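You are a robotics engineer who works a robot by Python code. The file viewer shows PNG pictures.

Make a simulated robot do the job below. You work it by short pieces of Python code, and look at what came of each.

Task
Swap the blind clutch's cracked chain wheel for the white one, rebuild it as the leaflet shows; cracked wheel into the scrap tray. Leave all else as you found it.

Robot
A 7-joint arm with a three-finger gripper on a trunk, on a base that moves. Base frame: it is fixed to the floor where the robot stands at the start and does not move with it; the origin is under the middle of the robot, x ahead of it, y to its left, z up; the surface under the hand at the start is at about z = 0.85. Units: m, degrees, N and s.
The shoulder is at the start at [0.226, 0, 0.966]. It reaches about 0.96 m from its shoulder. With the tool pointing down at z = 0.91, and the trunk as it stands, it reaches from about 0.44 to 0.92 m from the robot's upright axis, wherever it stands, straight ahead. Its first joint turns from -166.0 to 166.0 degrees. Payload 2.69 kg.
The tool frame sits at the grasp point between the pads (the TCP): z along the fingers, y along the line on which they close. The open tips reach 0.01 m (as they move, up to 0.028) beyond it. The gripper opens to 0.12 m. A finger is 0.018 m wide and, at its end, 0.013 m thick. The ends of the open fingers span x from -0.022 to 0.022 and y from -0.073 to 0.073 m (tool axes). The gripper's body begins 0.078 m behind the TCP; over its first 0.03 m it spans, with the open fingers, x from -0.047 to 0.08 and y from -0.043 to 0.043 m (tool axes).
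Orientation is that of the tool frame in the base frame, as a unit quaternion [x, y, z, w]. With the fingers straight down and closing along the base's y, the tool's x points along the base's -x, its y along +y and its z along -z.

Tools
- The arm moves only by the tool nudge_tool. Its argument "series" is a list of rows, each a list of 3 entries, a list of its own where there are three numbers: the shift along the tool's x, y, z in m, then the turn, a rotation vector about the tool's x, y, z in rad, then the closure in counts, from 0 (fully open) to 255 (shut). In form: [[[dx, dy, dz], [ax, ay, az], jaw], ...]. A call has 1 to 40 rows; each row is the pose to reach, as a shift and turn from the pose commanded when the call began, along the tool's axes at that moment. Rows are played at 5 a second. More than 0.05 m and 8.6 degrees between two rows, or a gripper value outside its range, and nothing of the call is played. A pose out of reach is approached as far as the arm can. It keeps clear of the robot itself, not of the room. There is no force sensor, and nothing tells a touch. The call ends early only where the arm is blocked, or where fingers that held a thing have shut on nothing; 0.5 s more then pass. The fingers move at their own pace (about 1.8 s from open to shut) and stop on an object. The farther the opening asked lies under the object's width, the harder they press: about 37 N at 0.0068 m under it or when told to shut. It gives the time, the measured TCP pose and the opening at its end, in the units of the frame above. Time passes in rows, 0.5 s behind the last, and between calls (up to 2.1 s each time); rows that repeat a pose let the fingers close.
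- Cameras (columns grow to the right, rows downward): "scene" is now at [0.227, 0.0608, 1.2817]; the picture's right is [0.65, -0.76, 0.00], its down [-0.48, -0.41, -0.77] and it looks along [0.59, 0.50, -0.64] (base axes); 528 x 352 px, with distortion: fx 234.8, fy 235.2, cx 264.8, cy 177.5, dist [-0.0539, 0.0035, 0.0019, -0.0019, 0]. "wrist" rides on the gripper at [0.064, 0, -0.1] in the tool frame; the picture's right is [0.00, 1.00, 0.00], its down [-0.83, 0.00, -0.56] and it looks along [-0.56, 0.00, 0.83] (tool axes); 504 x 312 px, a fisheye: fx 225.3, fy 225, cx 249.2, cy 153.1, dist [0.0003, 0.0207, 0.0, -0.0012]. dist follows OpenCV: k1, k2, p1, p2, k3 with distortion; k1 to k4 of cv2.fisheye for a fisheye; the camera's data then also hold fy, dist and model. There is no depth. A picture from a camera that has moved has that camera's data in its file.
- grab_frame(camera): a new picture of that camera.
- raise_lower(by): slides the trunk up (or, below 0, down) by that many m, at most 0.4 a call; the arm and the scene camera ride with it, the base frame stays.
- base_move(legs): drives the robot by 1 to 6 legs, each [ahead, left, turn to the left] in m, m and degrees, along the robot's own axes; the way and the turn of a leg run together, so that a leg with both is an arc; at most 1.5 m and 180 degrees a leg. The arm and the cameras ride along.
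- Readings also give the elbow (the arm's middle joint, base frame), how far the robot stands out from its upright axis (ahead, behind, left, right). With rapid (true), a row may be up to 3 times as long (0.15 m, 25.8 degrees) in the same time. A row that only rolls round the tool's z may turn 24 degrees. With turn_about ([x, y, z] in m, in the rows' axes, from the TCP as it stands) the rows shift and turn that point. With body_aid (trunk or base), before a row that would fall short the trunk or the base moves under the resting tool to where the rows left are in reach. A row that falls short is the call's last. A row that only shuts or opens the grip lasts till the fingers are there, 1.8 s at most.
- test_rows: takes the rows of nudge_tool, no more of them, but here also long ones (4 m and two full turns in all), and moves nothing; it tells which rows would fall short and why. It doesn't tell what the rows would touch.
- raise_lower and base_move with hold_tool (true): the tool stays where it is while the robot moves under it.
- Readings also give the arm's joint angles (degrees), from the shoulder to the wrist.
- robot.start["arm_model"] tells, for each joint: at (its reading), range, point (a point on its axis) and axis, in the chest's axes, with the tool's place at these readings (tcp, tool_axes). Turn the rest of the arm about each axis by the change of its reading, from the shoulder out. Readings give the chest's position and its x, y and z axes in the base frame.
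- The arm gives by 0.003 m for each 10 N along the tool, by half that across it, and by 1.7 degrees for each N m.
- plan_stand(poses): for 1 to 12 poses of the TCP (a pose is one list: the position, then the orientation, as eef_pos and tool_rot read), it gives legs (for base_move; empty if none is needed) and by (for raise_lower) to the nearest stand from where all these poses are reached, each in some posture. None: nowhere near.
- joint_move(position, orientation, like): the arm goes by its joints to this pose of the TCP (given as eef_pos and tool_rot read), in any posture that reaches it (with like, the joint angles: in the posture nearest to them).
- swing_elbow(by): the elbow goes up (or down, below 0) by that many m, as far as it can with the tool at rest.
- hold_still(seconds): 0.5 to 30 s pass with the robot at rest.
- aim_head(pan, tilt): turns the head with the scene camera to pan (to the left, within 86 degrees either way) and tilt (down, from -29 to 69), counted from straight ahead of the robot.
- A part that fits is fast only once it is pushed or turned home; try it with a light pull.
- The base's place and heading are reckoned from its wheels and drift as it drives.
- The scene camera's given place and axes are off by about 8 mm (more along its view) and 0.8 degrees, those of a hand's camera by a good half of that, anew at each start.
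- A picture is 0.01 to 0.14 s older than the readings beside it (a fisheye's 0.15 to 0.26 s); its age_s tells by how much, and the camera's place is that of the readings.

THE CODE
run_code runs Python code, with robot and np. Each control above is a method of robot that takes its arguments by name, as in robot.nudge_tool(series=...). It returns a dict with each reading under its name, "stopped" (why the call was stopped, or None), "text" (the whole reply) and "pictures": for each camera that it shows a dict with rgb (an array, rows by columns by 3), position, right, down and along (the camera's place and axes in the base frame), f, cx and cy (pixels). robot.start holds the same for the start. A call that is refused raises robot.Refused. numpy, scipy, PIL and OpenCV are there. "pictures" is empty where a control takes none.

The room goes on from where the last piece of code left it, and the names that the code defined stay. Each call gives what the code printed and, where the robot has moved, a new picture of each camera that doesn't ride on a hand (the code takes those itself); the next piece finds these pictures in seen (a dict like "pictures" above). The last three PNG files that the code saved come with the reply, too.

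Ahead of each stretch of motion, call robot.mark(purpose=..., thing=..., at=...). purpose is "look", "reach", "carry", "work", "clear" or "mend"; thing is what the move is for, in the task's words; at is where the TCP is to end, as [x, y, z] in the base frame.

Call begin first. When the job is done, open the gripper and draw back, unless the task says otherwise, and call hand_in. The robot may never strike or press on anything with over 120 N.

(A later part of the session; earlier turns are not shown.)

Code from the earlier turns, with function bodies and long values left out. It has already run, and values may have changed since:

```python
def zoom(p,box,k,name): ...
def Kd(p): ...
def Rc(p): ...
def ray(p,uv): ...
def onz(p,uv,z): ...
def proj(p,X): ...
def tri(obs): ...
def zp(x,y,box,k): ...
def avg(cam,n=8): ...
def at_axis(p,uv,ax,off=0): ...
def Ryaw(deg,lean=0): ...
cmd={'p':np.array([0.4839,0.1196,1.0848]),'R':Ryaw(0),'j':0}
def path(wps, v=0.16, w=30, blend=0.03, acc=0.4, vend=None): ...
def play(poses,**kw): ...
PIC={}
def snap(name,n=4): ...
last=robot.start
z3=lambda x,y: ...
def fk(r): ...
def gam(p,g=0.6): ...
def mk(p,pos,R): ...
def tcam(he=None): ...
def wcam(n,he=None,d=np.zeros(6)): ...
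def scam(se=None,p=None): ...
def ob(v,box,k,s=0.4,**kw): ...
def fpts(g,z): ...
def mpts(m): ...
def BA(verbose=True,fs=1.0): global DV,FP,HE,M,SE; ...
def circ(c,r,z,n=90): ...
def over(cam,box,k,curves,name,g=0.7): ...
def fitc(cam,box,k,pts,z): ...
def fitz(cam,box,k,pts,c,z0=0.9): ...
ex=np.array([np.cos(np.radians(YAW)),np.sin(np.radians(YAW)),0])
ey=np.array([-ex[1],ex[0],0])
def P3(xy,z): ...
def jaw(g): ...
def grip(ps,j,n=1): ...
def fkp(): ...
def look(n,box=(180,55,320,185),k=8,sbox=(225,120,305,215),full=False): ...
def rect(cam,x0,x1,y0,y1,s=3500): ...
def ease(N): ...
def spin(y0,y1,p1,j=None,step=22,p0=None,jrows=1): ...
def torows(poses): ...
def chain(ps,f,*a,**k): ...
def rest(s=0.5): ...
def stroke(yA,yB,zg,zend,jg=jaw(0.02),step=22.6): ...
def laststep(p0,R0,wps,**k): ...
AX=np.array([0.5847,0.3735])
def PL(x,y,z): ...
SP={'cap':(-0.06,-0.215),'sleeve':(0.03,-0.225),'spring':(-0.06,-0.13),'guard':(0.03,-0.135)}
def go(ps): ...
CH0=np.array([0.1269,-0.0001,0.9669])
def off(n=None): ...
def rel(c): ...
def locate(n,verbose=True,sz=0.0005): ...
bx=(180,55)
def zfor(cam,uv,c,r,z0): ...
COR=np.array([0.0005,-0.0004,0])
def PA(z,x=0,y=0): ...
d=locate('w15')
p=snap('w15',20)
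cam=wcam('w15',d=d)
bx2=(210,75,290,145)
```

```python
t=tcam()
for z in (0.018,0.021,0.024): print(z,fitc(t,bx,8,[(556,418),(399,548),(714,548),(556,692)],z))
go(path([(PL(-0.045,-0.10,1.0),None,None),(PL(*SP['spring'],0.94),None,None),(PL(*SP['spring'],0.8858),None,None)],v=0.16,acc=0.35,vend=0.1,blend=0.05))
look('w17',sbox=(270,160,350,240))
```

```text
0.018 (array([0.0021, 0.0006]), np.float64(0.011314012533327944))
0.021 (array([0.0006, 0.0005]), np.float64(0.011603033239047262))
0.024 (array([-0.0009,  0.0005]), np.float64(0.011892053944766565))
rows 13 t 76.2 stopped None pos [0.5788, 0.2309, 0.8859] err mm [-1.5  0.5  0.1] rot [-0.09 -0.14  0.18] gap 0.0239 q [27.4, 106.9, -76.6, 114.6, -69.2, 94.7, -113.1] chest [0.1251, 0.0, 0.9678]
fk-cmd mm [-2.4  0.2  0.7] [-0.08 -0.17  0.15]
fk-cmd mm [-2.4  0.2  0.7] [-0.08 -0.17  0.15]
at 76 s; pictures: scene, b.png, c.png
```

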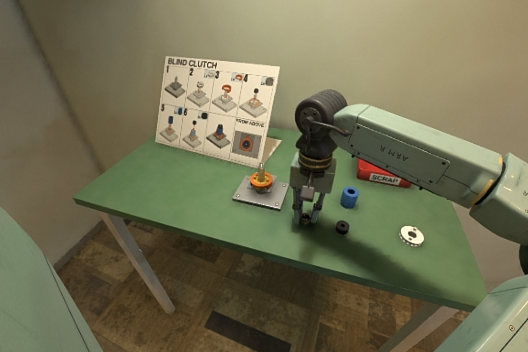

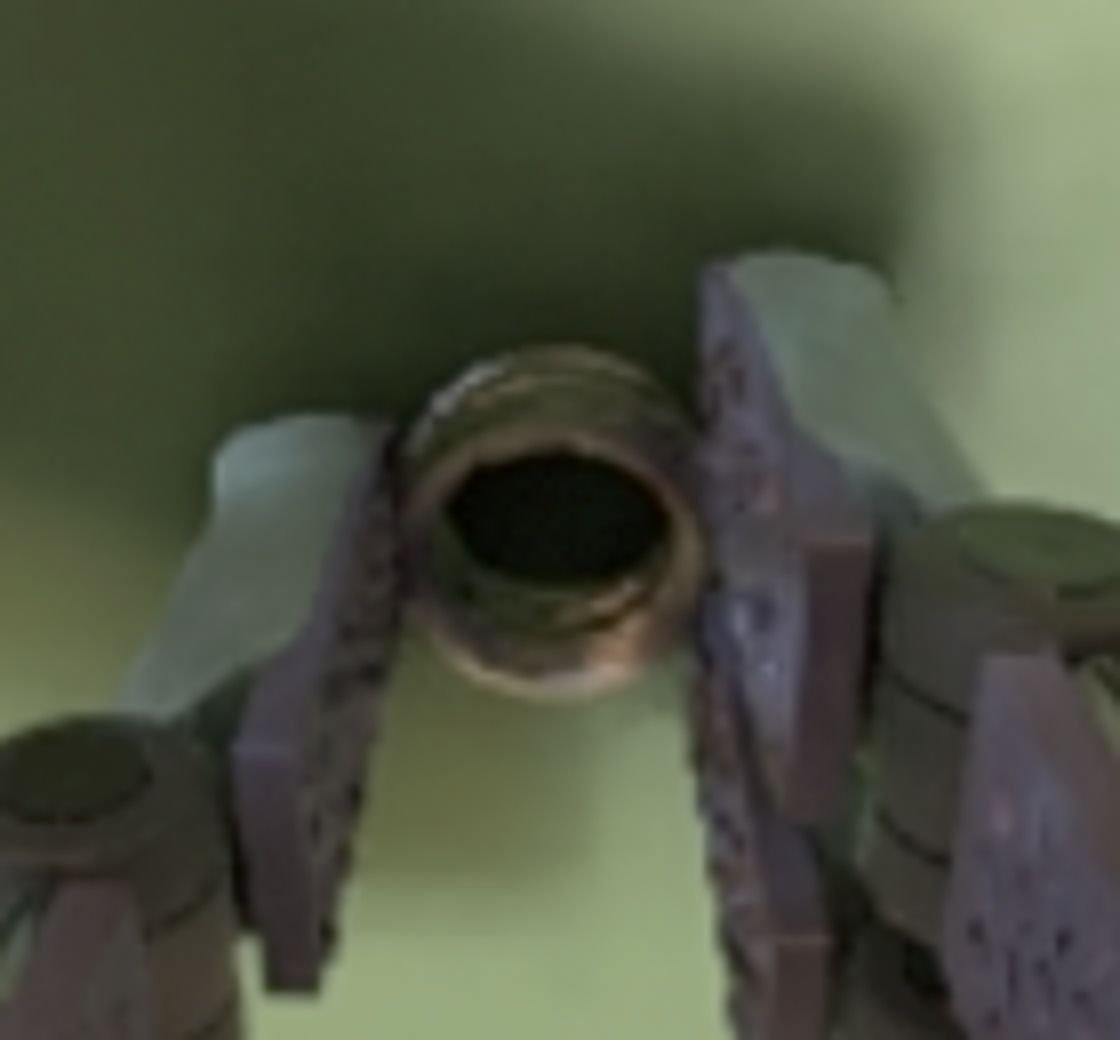

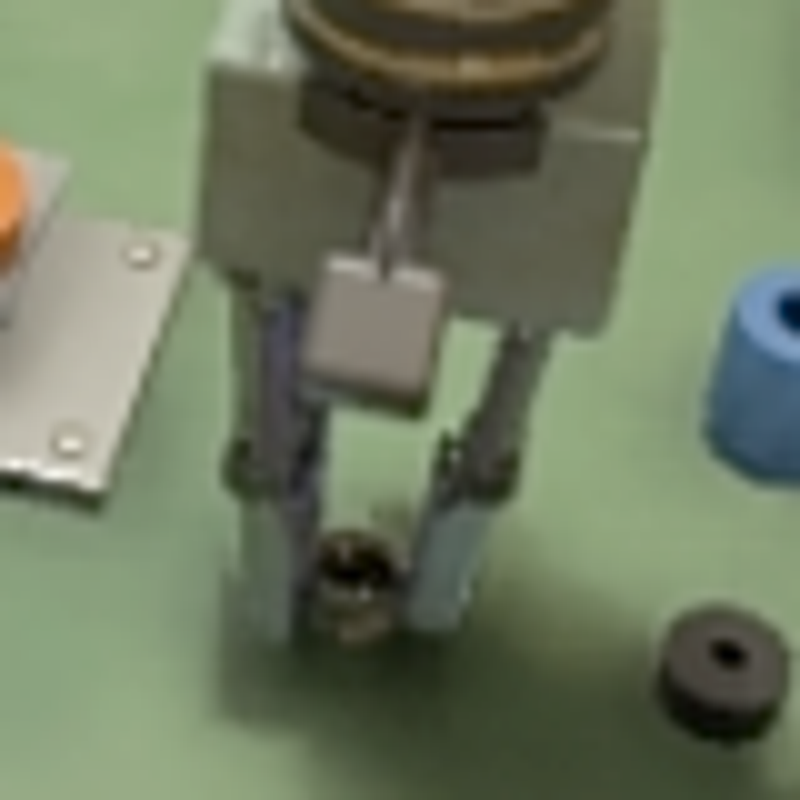

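```python
print(last['text']); rest(); print(last['text']); fkp()
```

```text
clock: 76.2
eef_pos: [0.5788, 0.2309, 0.8859]
tool_rot: [-0.201, 0.98, -0.001, 0.001]
finger_gap: 0.0239
joint angles: [27.4, 106.9, -76.6, 114.6, -69.2, 94.7, -113.1]
elbow: [0.5439, -0.1299, 1.0796]
joints allow a turn about the tool's z of: [290.0, -60.0]
trunk travel left (down, up): [-0.544, 0.07]
robot x, y, heading: [0.0001, -0.0017, -0.0]
stands out: [0.638, 0.306, 0.306, 0.306]
chest position: [0.1251, 0.0, 0.9678]
chest axes: [[1.0, 0.0, 0.0], [0.0, 1.0, 0.0], [0.0, 0.0, 1.0]]
head pan, tilt: [40.6, 39.4]
rest t 76.7 err [-1.4  0.4  0. ] gap 0.0239 [27.4, 106.9, -76.7, 114.6, -69.2, 94.6, -113.1]
clock: 76.7
eef_pos: [0.5789, 0.2308, 0.8858]
tool_rot: [-0.201, 0.98, -0.001, 0.001]
finger_gap: 0.0239
joint angles: [27.4, 106.9, -76.7, 114.6, -69.2, 94.6, -113.1]
elbow: [0.5439, -0.1299, 1.0796]
trunk travel left (down, up): [-0.544, 0.07]
robot x, y, heading: [0.0001, -0.0017, -0.0]
stands out: [0.638, 0.306, 0.306, 0.306]
chest position: [0.1251, 0.0, 0.9678]
chest axes: [[1.0, 0.0, 0.0], [0.0, 1.0, 0.0], [0.0, 0.0, 1.0]]
head pan, tilt: [40.6, 39.4]
fk-cmd mm [-2.3  0.3  0.1] [-0.06 -0.12  0.12]
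at 77 s; pictures: scene
```

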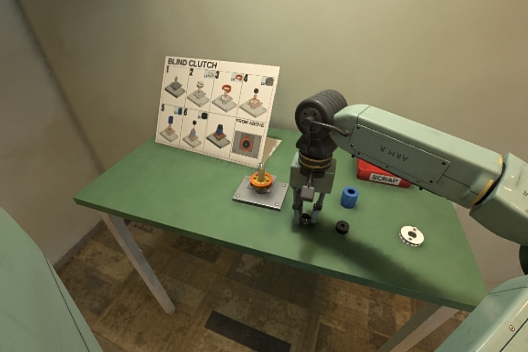

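```python
_fk=fk
def fk(r):
    r=dict(r); r['chest position']=CH0; return _fk(r)
go([(PL(*SP['spring'],0.8843),cmd['R'],cmd['j'])])
rr=ray(t,zp(556,345,bx,8)); print('bottom',t['position']+rr*((0.0118-t['position'][0])/rr[0]))
```

```text
rows 1 t 77.2 stopped None pos [0.579, 0.2293, 0.8853] err mm [-1.3 -1.1  1. ] rot [-0.09 -0.14  0.18] gap 0.0239 q [27.5, 106.8, -76.7, 114.6, -69.3, 94.6, -113.2] chest [0.125, 0.0, 0.9678]
fk-cmd mm [ 0.2 -0.3  0.3] [-0.02 -0.13  0.11]
bottom [0.0118 0.0004 0.0373]
at 77 s; pictures: scene
```

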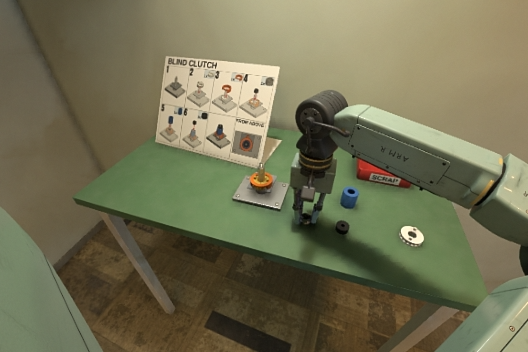

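```python
robot.mark(purpose='clear',thing='spring',at=list(PL(*SP['spring'],0.8843)))
go(grip([],jaw(0.038))); snap('spring_parked')
COR=np.array([0.0003,-0.0003,0])
robot.mark(purpose='reach',thing='orange chain guard',at=list(PA(0.9128)))
go(path([(PL(*SP['spring'],0.95),None,jaw(0.045)),(PL(-0.04,-0.085,1.008),None,jaw(0.06)),(PA(1.008),None,jaw(0.074)),(PA(0.9128),None,None)],v=0.18,acc=0.35,vend=0.1,blend=0.035))
look('w18',box=(165,45,335,185),k=7); zoom(gam(PIC['spring_parked'],.7),(180,55,320,185),8,'a.png'); d=locate('w18')
```

```text
rows 1 t 78.0 stopped None pos [0.5791, 0.2297, 0.8819] err mm [-1.2 -0.7 -2.4] rot [-0.09 -0.14  0.18] gap 0.0366 q [27.5, 106.7, -76.8, 114.7, -69.4, 94.5, -113.2] chest [0.1251, 0.0, 0.9678]
fk-cmd mm [-0.1 -0.2 -0.9] [ 0.01 -0.11  0.17]
rows 15 t 81.3 stopped None pos [0.584, 0.3738, 0.9129] err mm [-1.   0.6  0.1] rot [0.   0.   0.18] gap 0.0724 q [3.6, 111.7, -83.4, 92.8, -67.9, 95.0, -111.6] chest [0.1263, 0.0012, 0.9667]
fk-cmd mm [-0.  -0.7  0.7] [0.08 0.01 0.06]
fk-cmd mm [-0.  -0.7  0.7] [0.08 0.01 0.06]
w18 edges [54, 11, 16, 23] d' mm [ 0.14 -0.03 -0.3 ] deg [-0.01 -0.   -0.18] chest [-0.6  1.3 -0.2] med res 0.1
at 81 s; pictures: scene, b.png, c.png, a.png
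```

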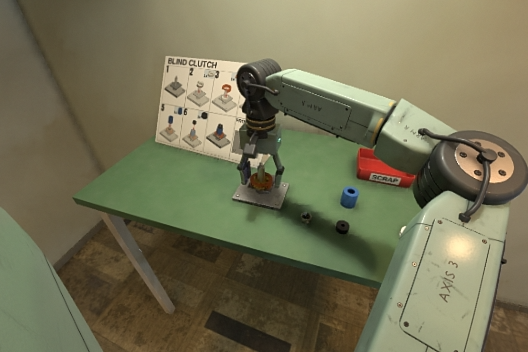

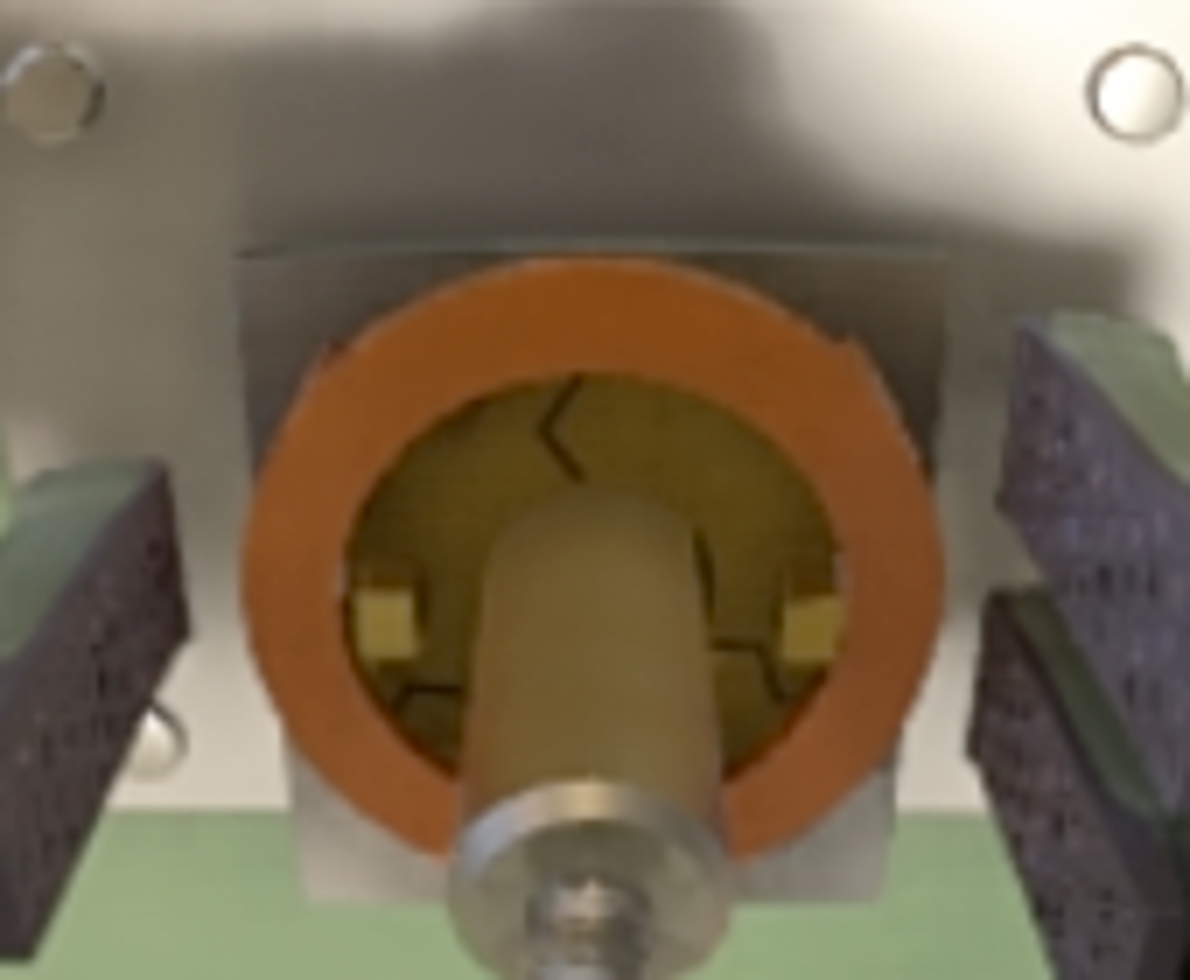

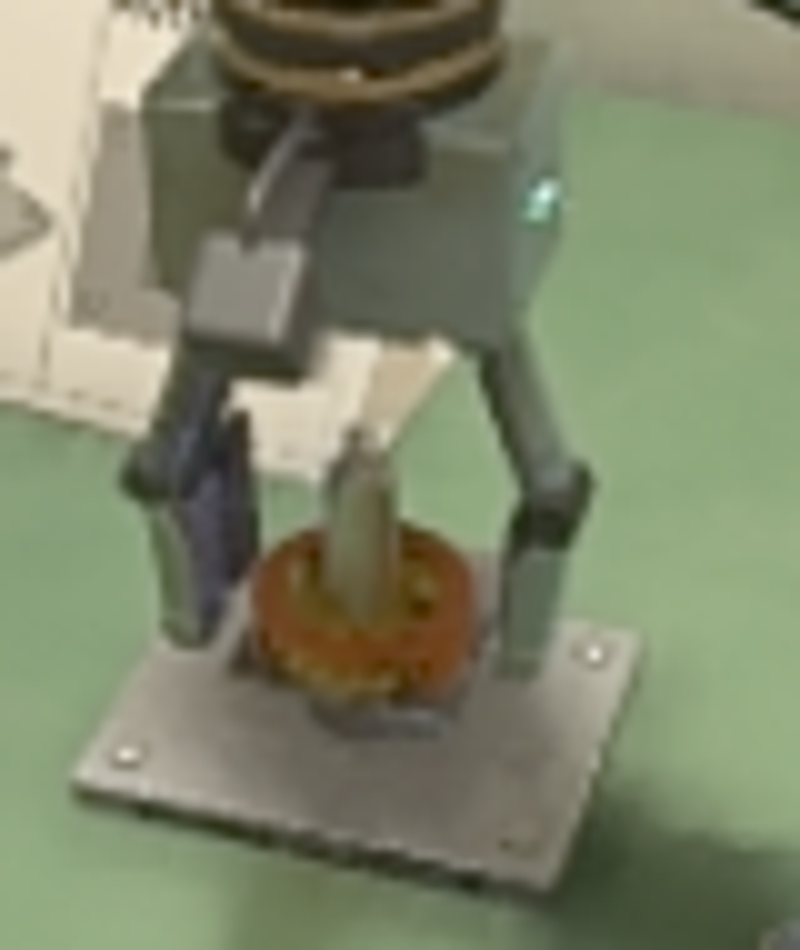

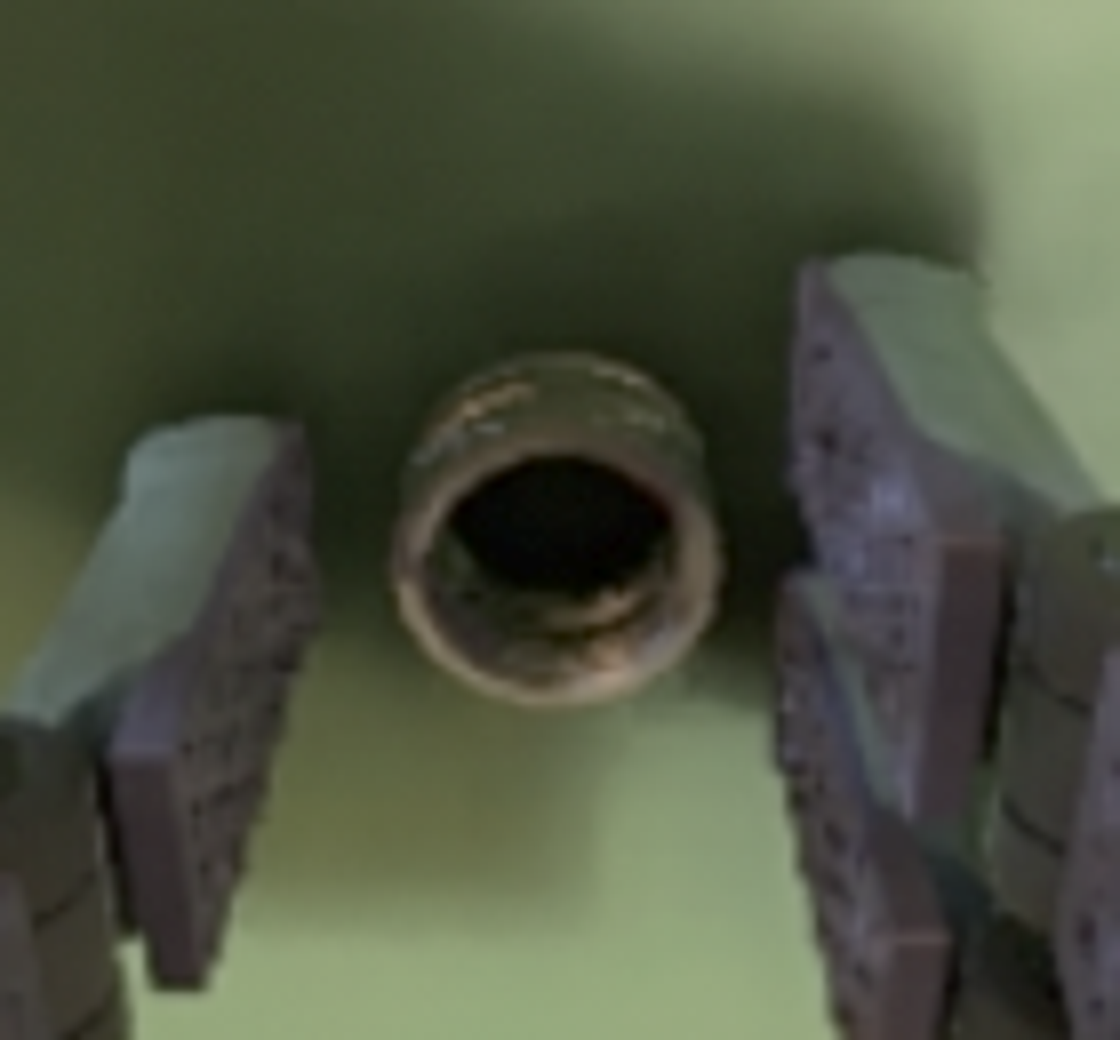

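```python
SP['guard']=(0.03,-0.131)
go(grip([],jaw(0.051))); snap('gd_grip'); bx3=(165,45,335,185); zoom(gam(PIC['gd_grip'],.7),bx3,7,'a.png'); locate('gd_grip')
assert 0.054<last['finger_gap']<0.061
robot.mark(purpose='carry',thing='orange chain guard: take it off and set it aside',at=list(PL(*SP['guard'],0.8775)))
go(path([(PA(0.997),None,None)],v=0.08,acc=0.1,vend=0.2))
look('w19',box=bx3,k=7)
```

```text
rows 1 t 82.6 stopped None pos [0.5839, 0.374, 0.9132] err mm [-1.1  0.8  0.4] rot [ 0.14 -0.09  0.07] gap 0.0571 q [3.5, 111.7, -83.4, 92.8, -68.0, 95.0, -111.6] chest [0.1262, 0.0011, 0.9668]
fk-cmd mm [-0.3 -0.1  0.7] [ 0.08 -0.09  0.16]
gd_grip edges [54, 20, 5, 31] d' mm [ 0.15  0.05 -0.68] deg [ 0.    0.   -0.21] chest [-0.7  1.2 -0.1] med res 0.1
rows 9 t 84.8 stopped None pos [0.5834, 0.3733, 0.9982] err mm [-1.6  0.1  1.2] rot [0.   0.   0.07] gap 0.0571 q [1.6, 117.2, -78.4, 84.3, -63.4, 102.9, -114.5] chest [0.1263, 0.0012, 0.9667]
fk-cmd mm [-0.  -1.1  1.2] [ 0.   -0.04  0.08]
fk-cmd mm [-0.  -1.1  1.2] [ 0.   -0.04  0.08]
at 85 s; pictures: scene, a.png, b.png, c.png
```

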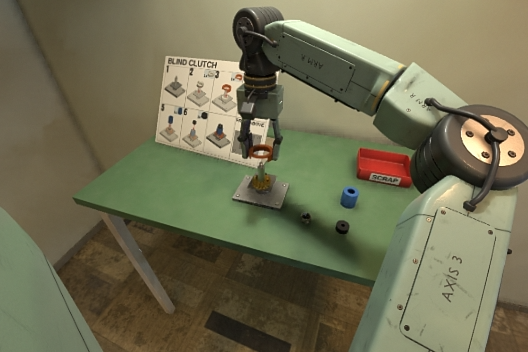

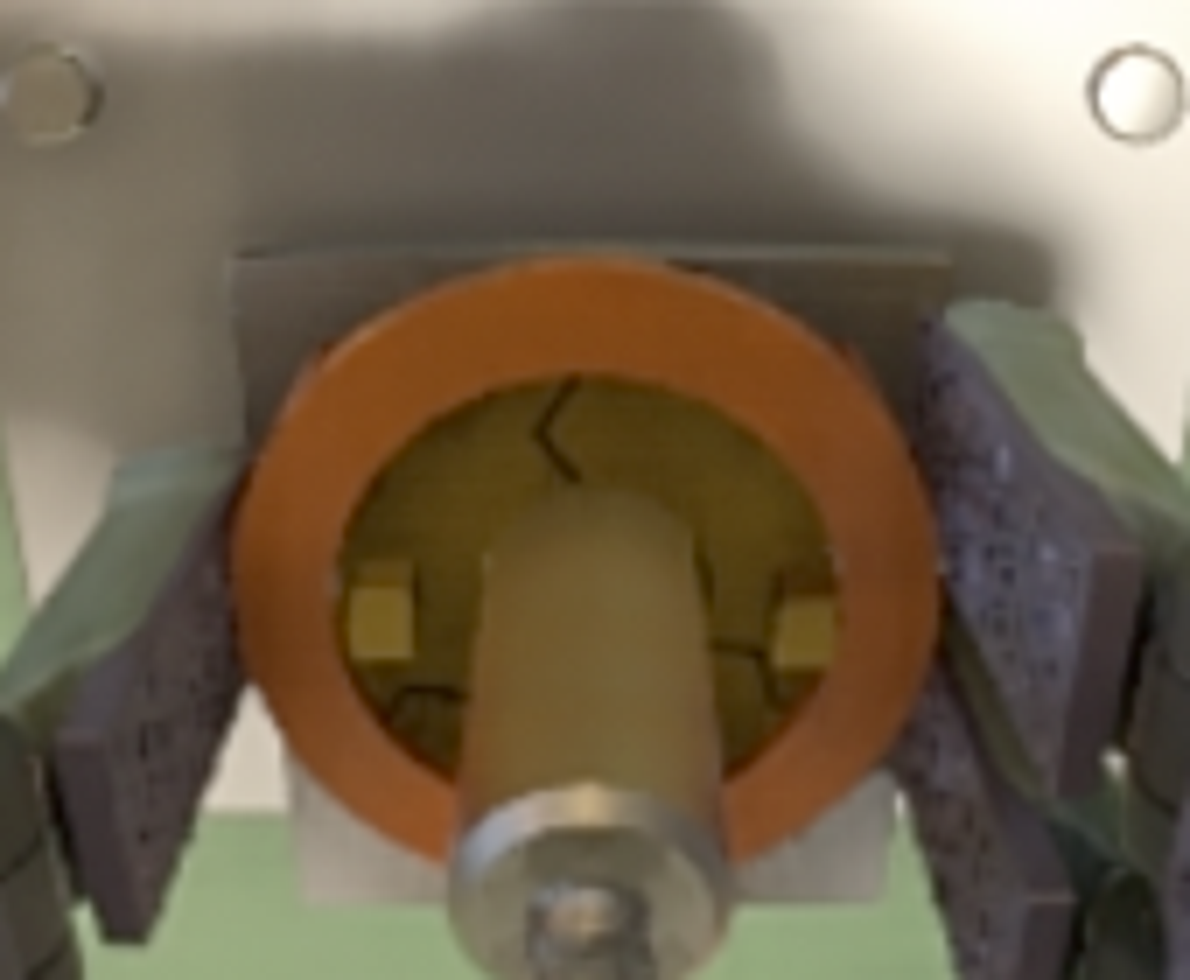

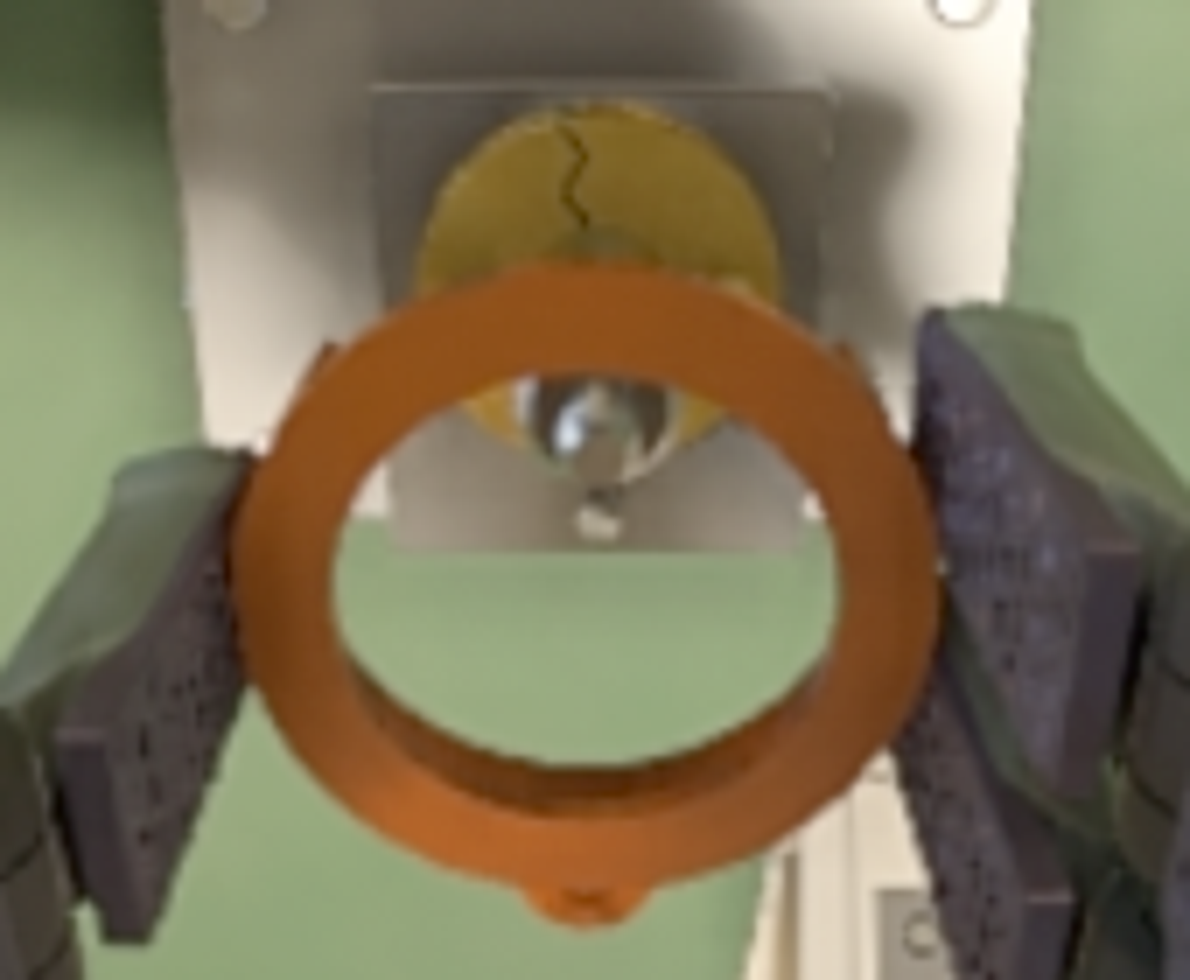

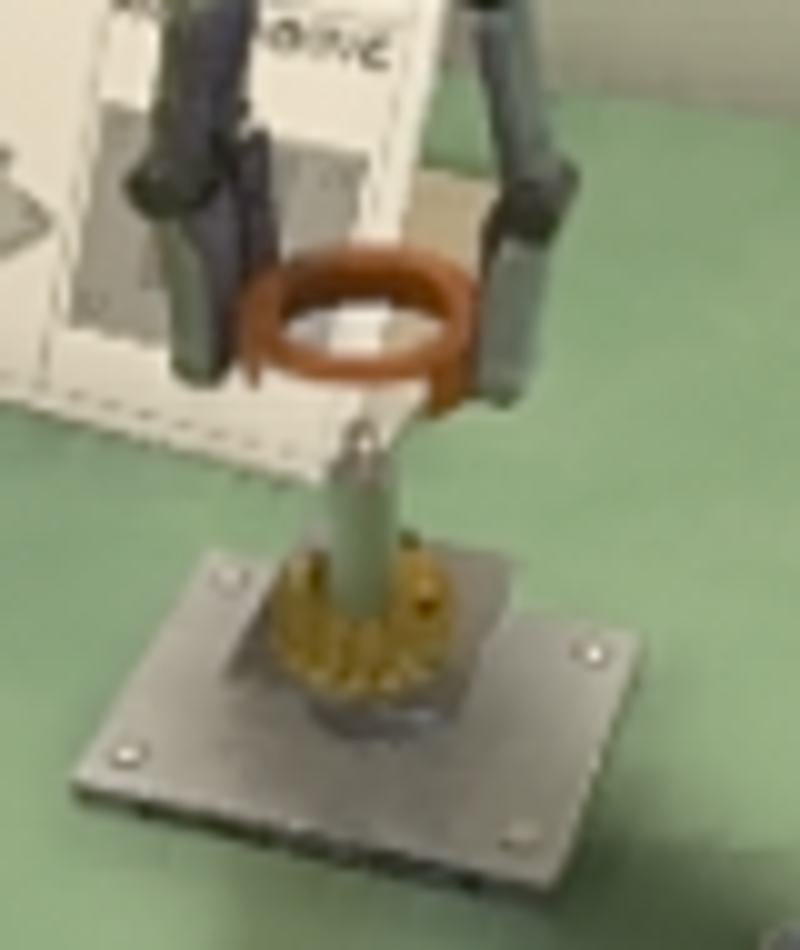

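```python
go(path([(PL(0.025,-0.11,0.995),None,None),(PL(*SP['guard'],0.93),None,None),(PL(*SP['guard'],0.8763),None,None)],v=0.16,acc=0.35,vend=0.1,blend=0.05))
look('w20',box=bx3,k=7,sbox=(225,150,365,240))
```

```text
rows 13 t 87.8 stopped None pos [0.6611, 0.2637, 0.8767] err mm [-2.4 -0.9  0.4] rot [ 0.02 -0.11  0.07] gap 0.0571 q [19.4, 106.3, -82.9, 97.0, -72.9, 94.8, -123.8] chest [0.1262, 0.0012, 0.9669]
fk-cmd mm [-0.9 -0.6  0.9] [-0.01 -0.    0.14]
fk-cmd mm [-0.9 -0.6  0.9] [-0.01 -0.    0.14]
at 88 s; pictures: scene, b.png, c.png
```

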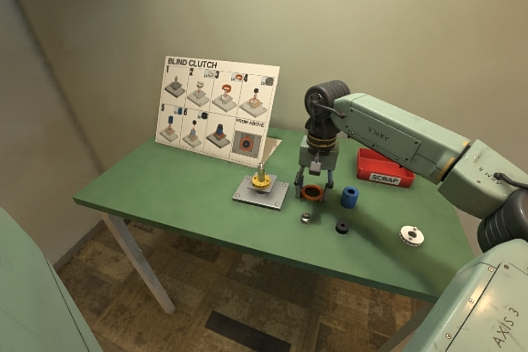

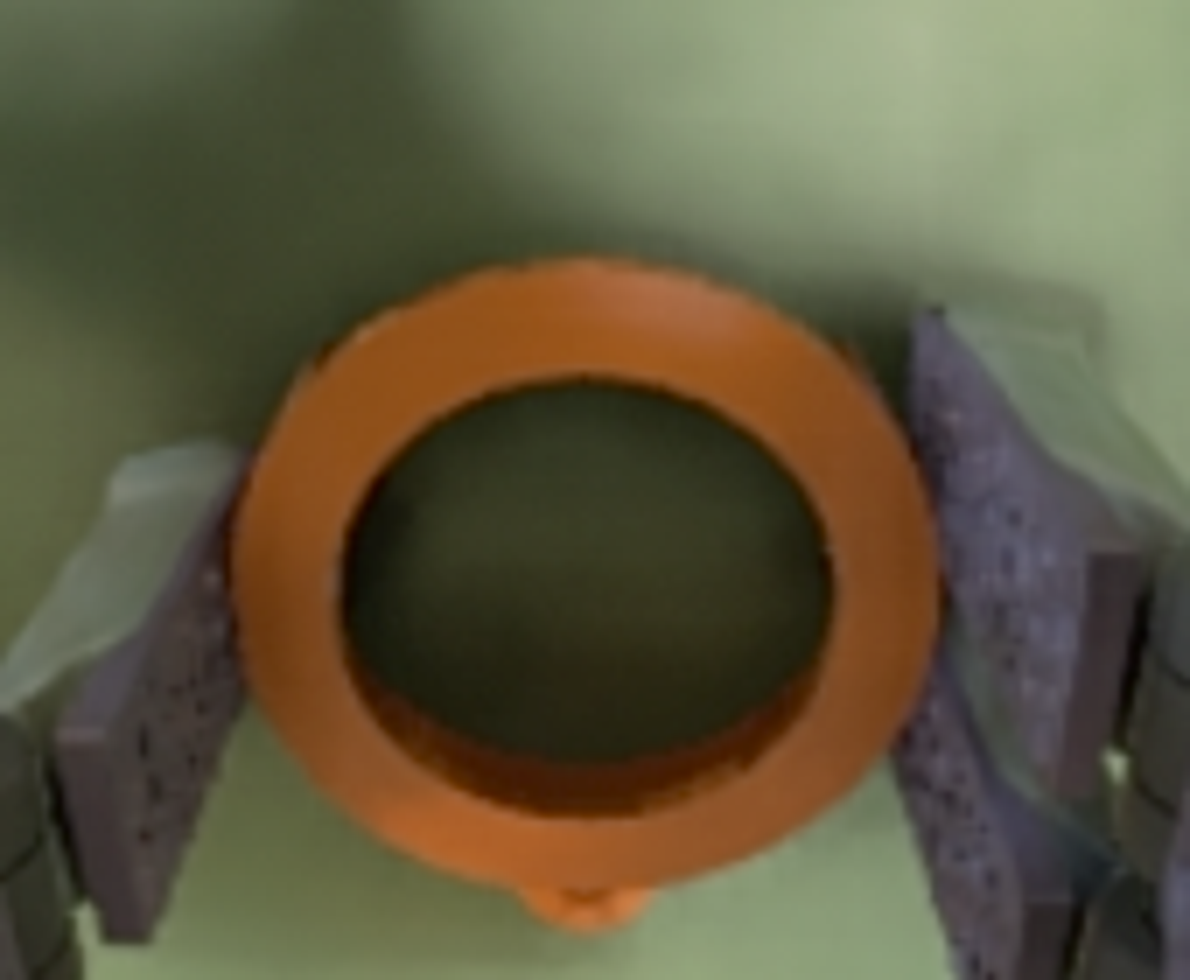

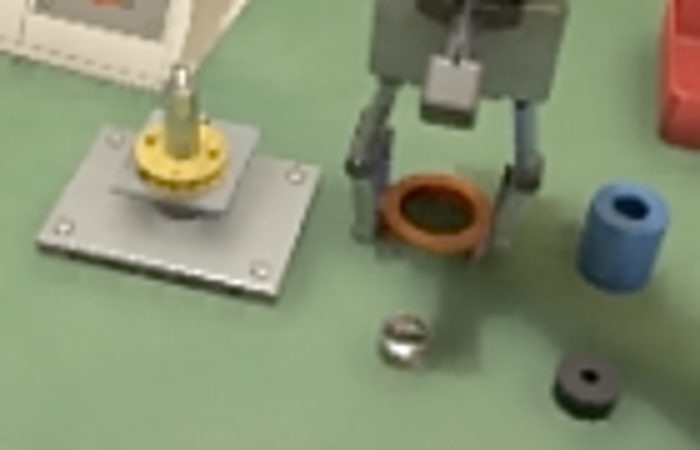

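```python
robot.mark(purpose='clear',thing='orange chain guard',at=list(PL(*SP['guard'],0.8763)))
go(grip([],jaw(0.070))); snap('guard_parked')
robot.mark(purpose='reach',thing='cracked chain wheel',at=list(PA(0.9135)))
go(path([(PL(*SP['guard'],0.96),None,None),(PL(0.02,-0.09,1.008),None,jaw(0.068)),(PA(1.008),None,jaw(0.064)),(PA(0.9135),None,None)],v=0.18,acc=0.35,vend=0.1,blend=0.035))
look('w21',box=bx3,k=7); zoom(gam(PIC['guard_parked'],.7),bx3,7,'a.png'); d=locate('w21')
```

```text
rows 1 t 88.6 stopped None pos [0.6624, 0.2646, 0.876] err mm [-1.1 -0.  -0.3] rot [0.   0.   0.07] gap 0.0691 q [19.4, 106.2, -82.9, 97.0, -73.0, 94.8, -123.8] chest [0.1263, 0.0012, 0.9669]
fk-cmd mm [-0.6 -0.7  0.3] [ 0.01 -0.01  0.13]
rows 15 t 92.0 stopped None pos [0.5851, 0.3745, 0.9127] err mm [ 0.1  1.3 -0.8] rot [0.11 0.02 0.07] gap 0.0641 q [3.3, 111.4, -83.2, 92.4, -68.2, 95.3, -111.7] chest [0.1263, 0.0012, 0.967]
fk-cmd mm [0.7 0.9 0.5] [0.14 0.03 0.14]
fk-cmd mm [0.7 0.9 0.5] [0.14 0.03 0.14]
w21 edges [56, 16, 10, 29] d' mm [ 1.39  0.1  -0.19] deg [-0.   -0.03 -0.25] chest [-0.6  1.3  0.1] med res 0.13
at 92 s; pictures: scene, b.png, c.png, a.png
```

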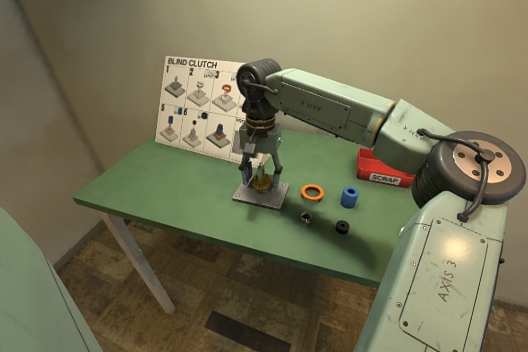

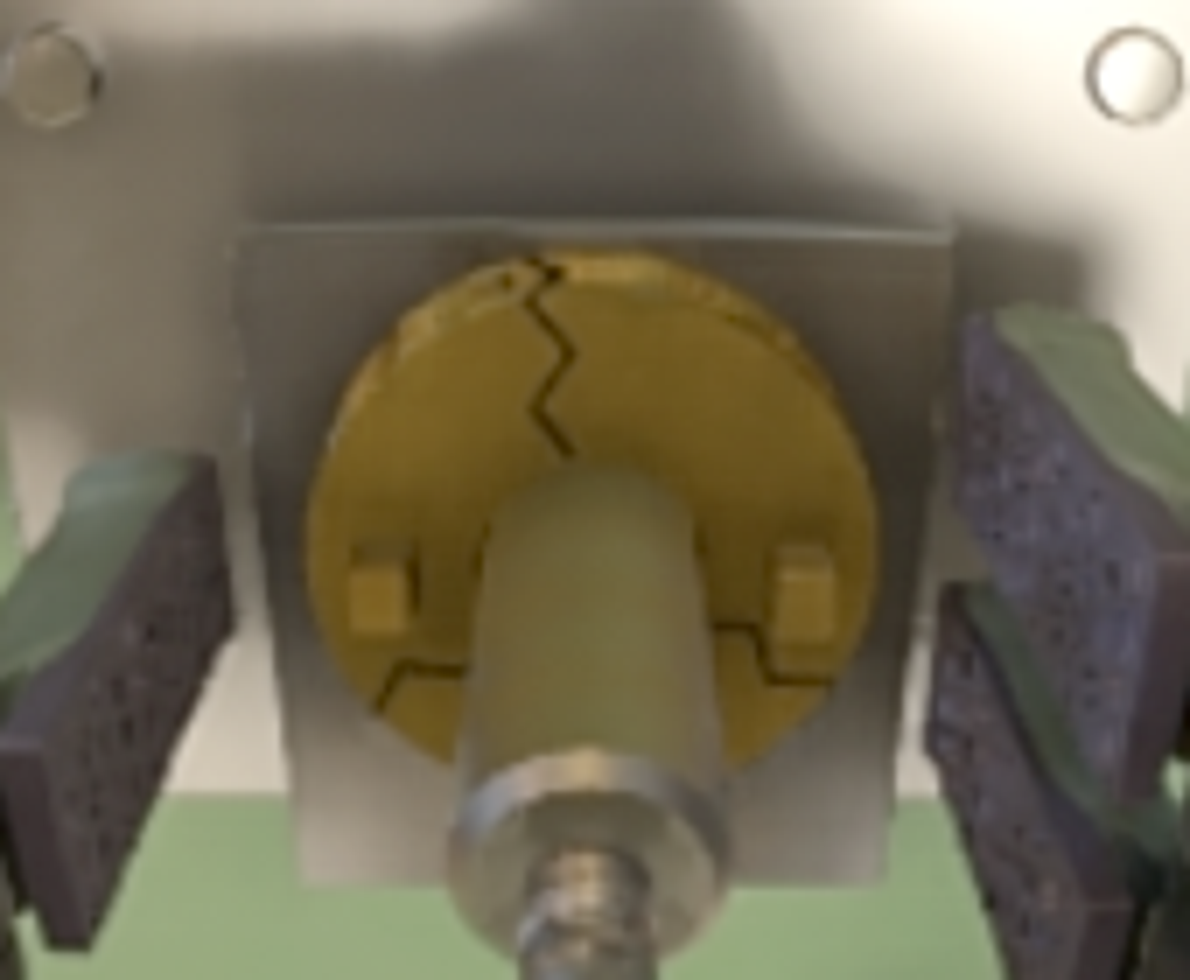

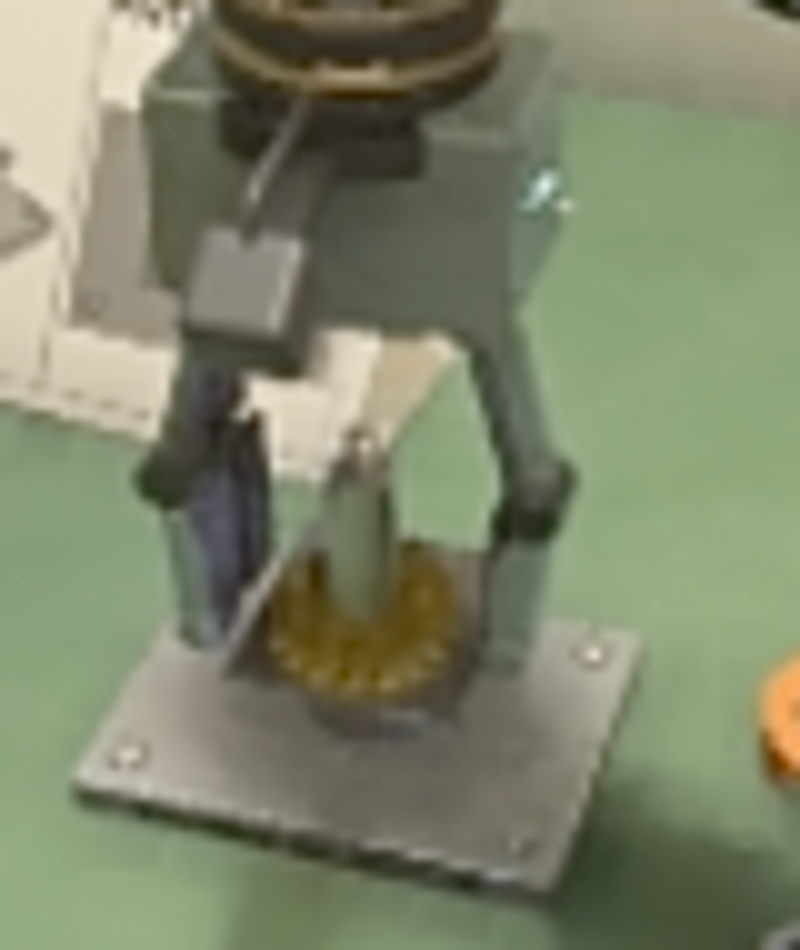

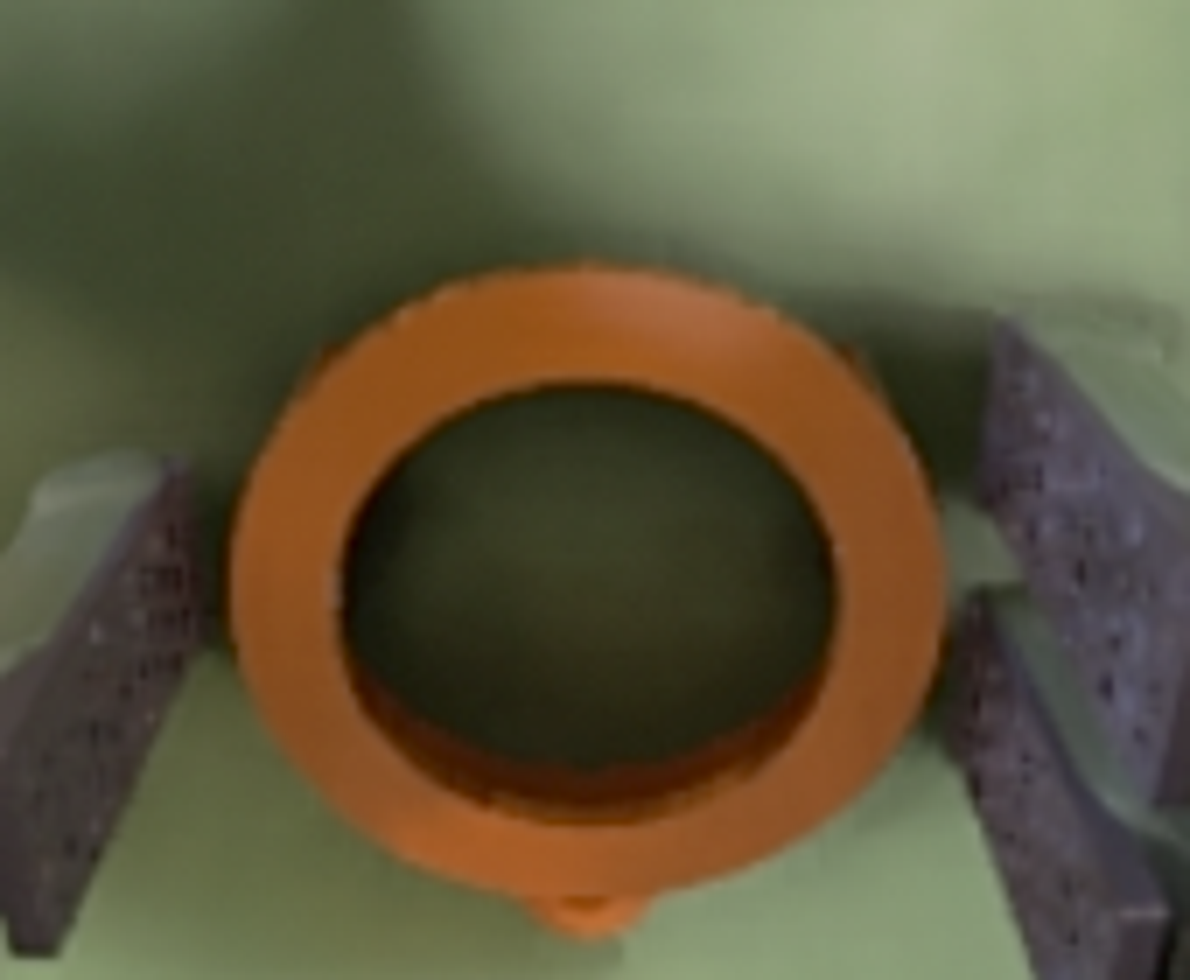

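```python
go(grip([(PA(0.9135,-0.001),cmd['R'],cmd['j'])],jaw(0.041))); snap('ow_grip'); zoom(gam(PIC['ow_grip'],.7),bx3,7,'a.png'); locate('ow_grip')
assert 0.044<last['finger_gap']<0.052
c2=wcam('w2',d=DV['w2']); TC=onz(c2,np.array([z3(102,548),z3(187,676),z3(342,703),z3(263,556)]),0.8825); print(TC,TC.mean(0))
TR=TC.mean(0)-0.008*ex
robot.mark(purpose='carry',thing='cracked chain wheel: into the scrap tray',at=list(P3(TR,0.882)))
ps=path([(PA(1.0,-0.001),None,None)],v=0.08,acc=0.12,vend=0.3)
ps2=chain(ps,path,[(P3(TR-0.05*ex+0.08*ey,0.995),None,None),(P3(TR,0.96),None,None),(P3(TR,0.882),None,None)],v=0.2,acc=0.35,vend=0.1,blend=0.05)
print(robot.test_rows(series=torows(ps2))['text'])
go(ps); look('w22',box=bx3,k=7)
```

```text
rows 2 t 93.4 stopped None pos [0.5832, 0.3724, 0.9145] err mm [-0.9 -0.4  1. ] rot [0.   0.   0.07] gap 0.0465 q [3.5, 111.5, -83.1, 92.8, -68.1, 95.3, -111.5] chest [0.1263, 0.0012, 0.967]
fk-cmd mm [0.2 0.  0.8] [ 0.08 -0.01  0.16]
ow_grip edges [56, 26, 1, 36] d' mm [ 1.1   0.01 -0.58] deg [ 0.01 -0.01 -0.17] chest [-0.6  1.3  0.1] med res 0.14
[[0.8731 0.0648 0.8825]
 [0.9829 0.1104 0.8825]
 [0.923  0.2436 0.8825]
 [0.8085 0.2008 0.8825]] [0.8969 0.1549 0.8825]
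every row is in reach
rows 8 t 95.5 stopped None pos [0.5823, 0.3719, 0.9998] err mm [-1.8 -0.9 -0.2] rot [0.   0.   0.07] gap 0.0465 q [1.5, 117.1, -78.0, 84.4, -63.4, 103.2, -114.3] chest [0.1263, 0.0012, 0.967]
fk-cmd mm [-1.4 -0.4 -0.3] [0.02 0.03 0.25]
fk-cmd mm [-1.4 -0.4 -0.3] [0.02 0.03 0.25]
at 95 s; pictures: scene, a.png, b.png, c.png
```

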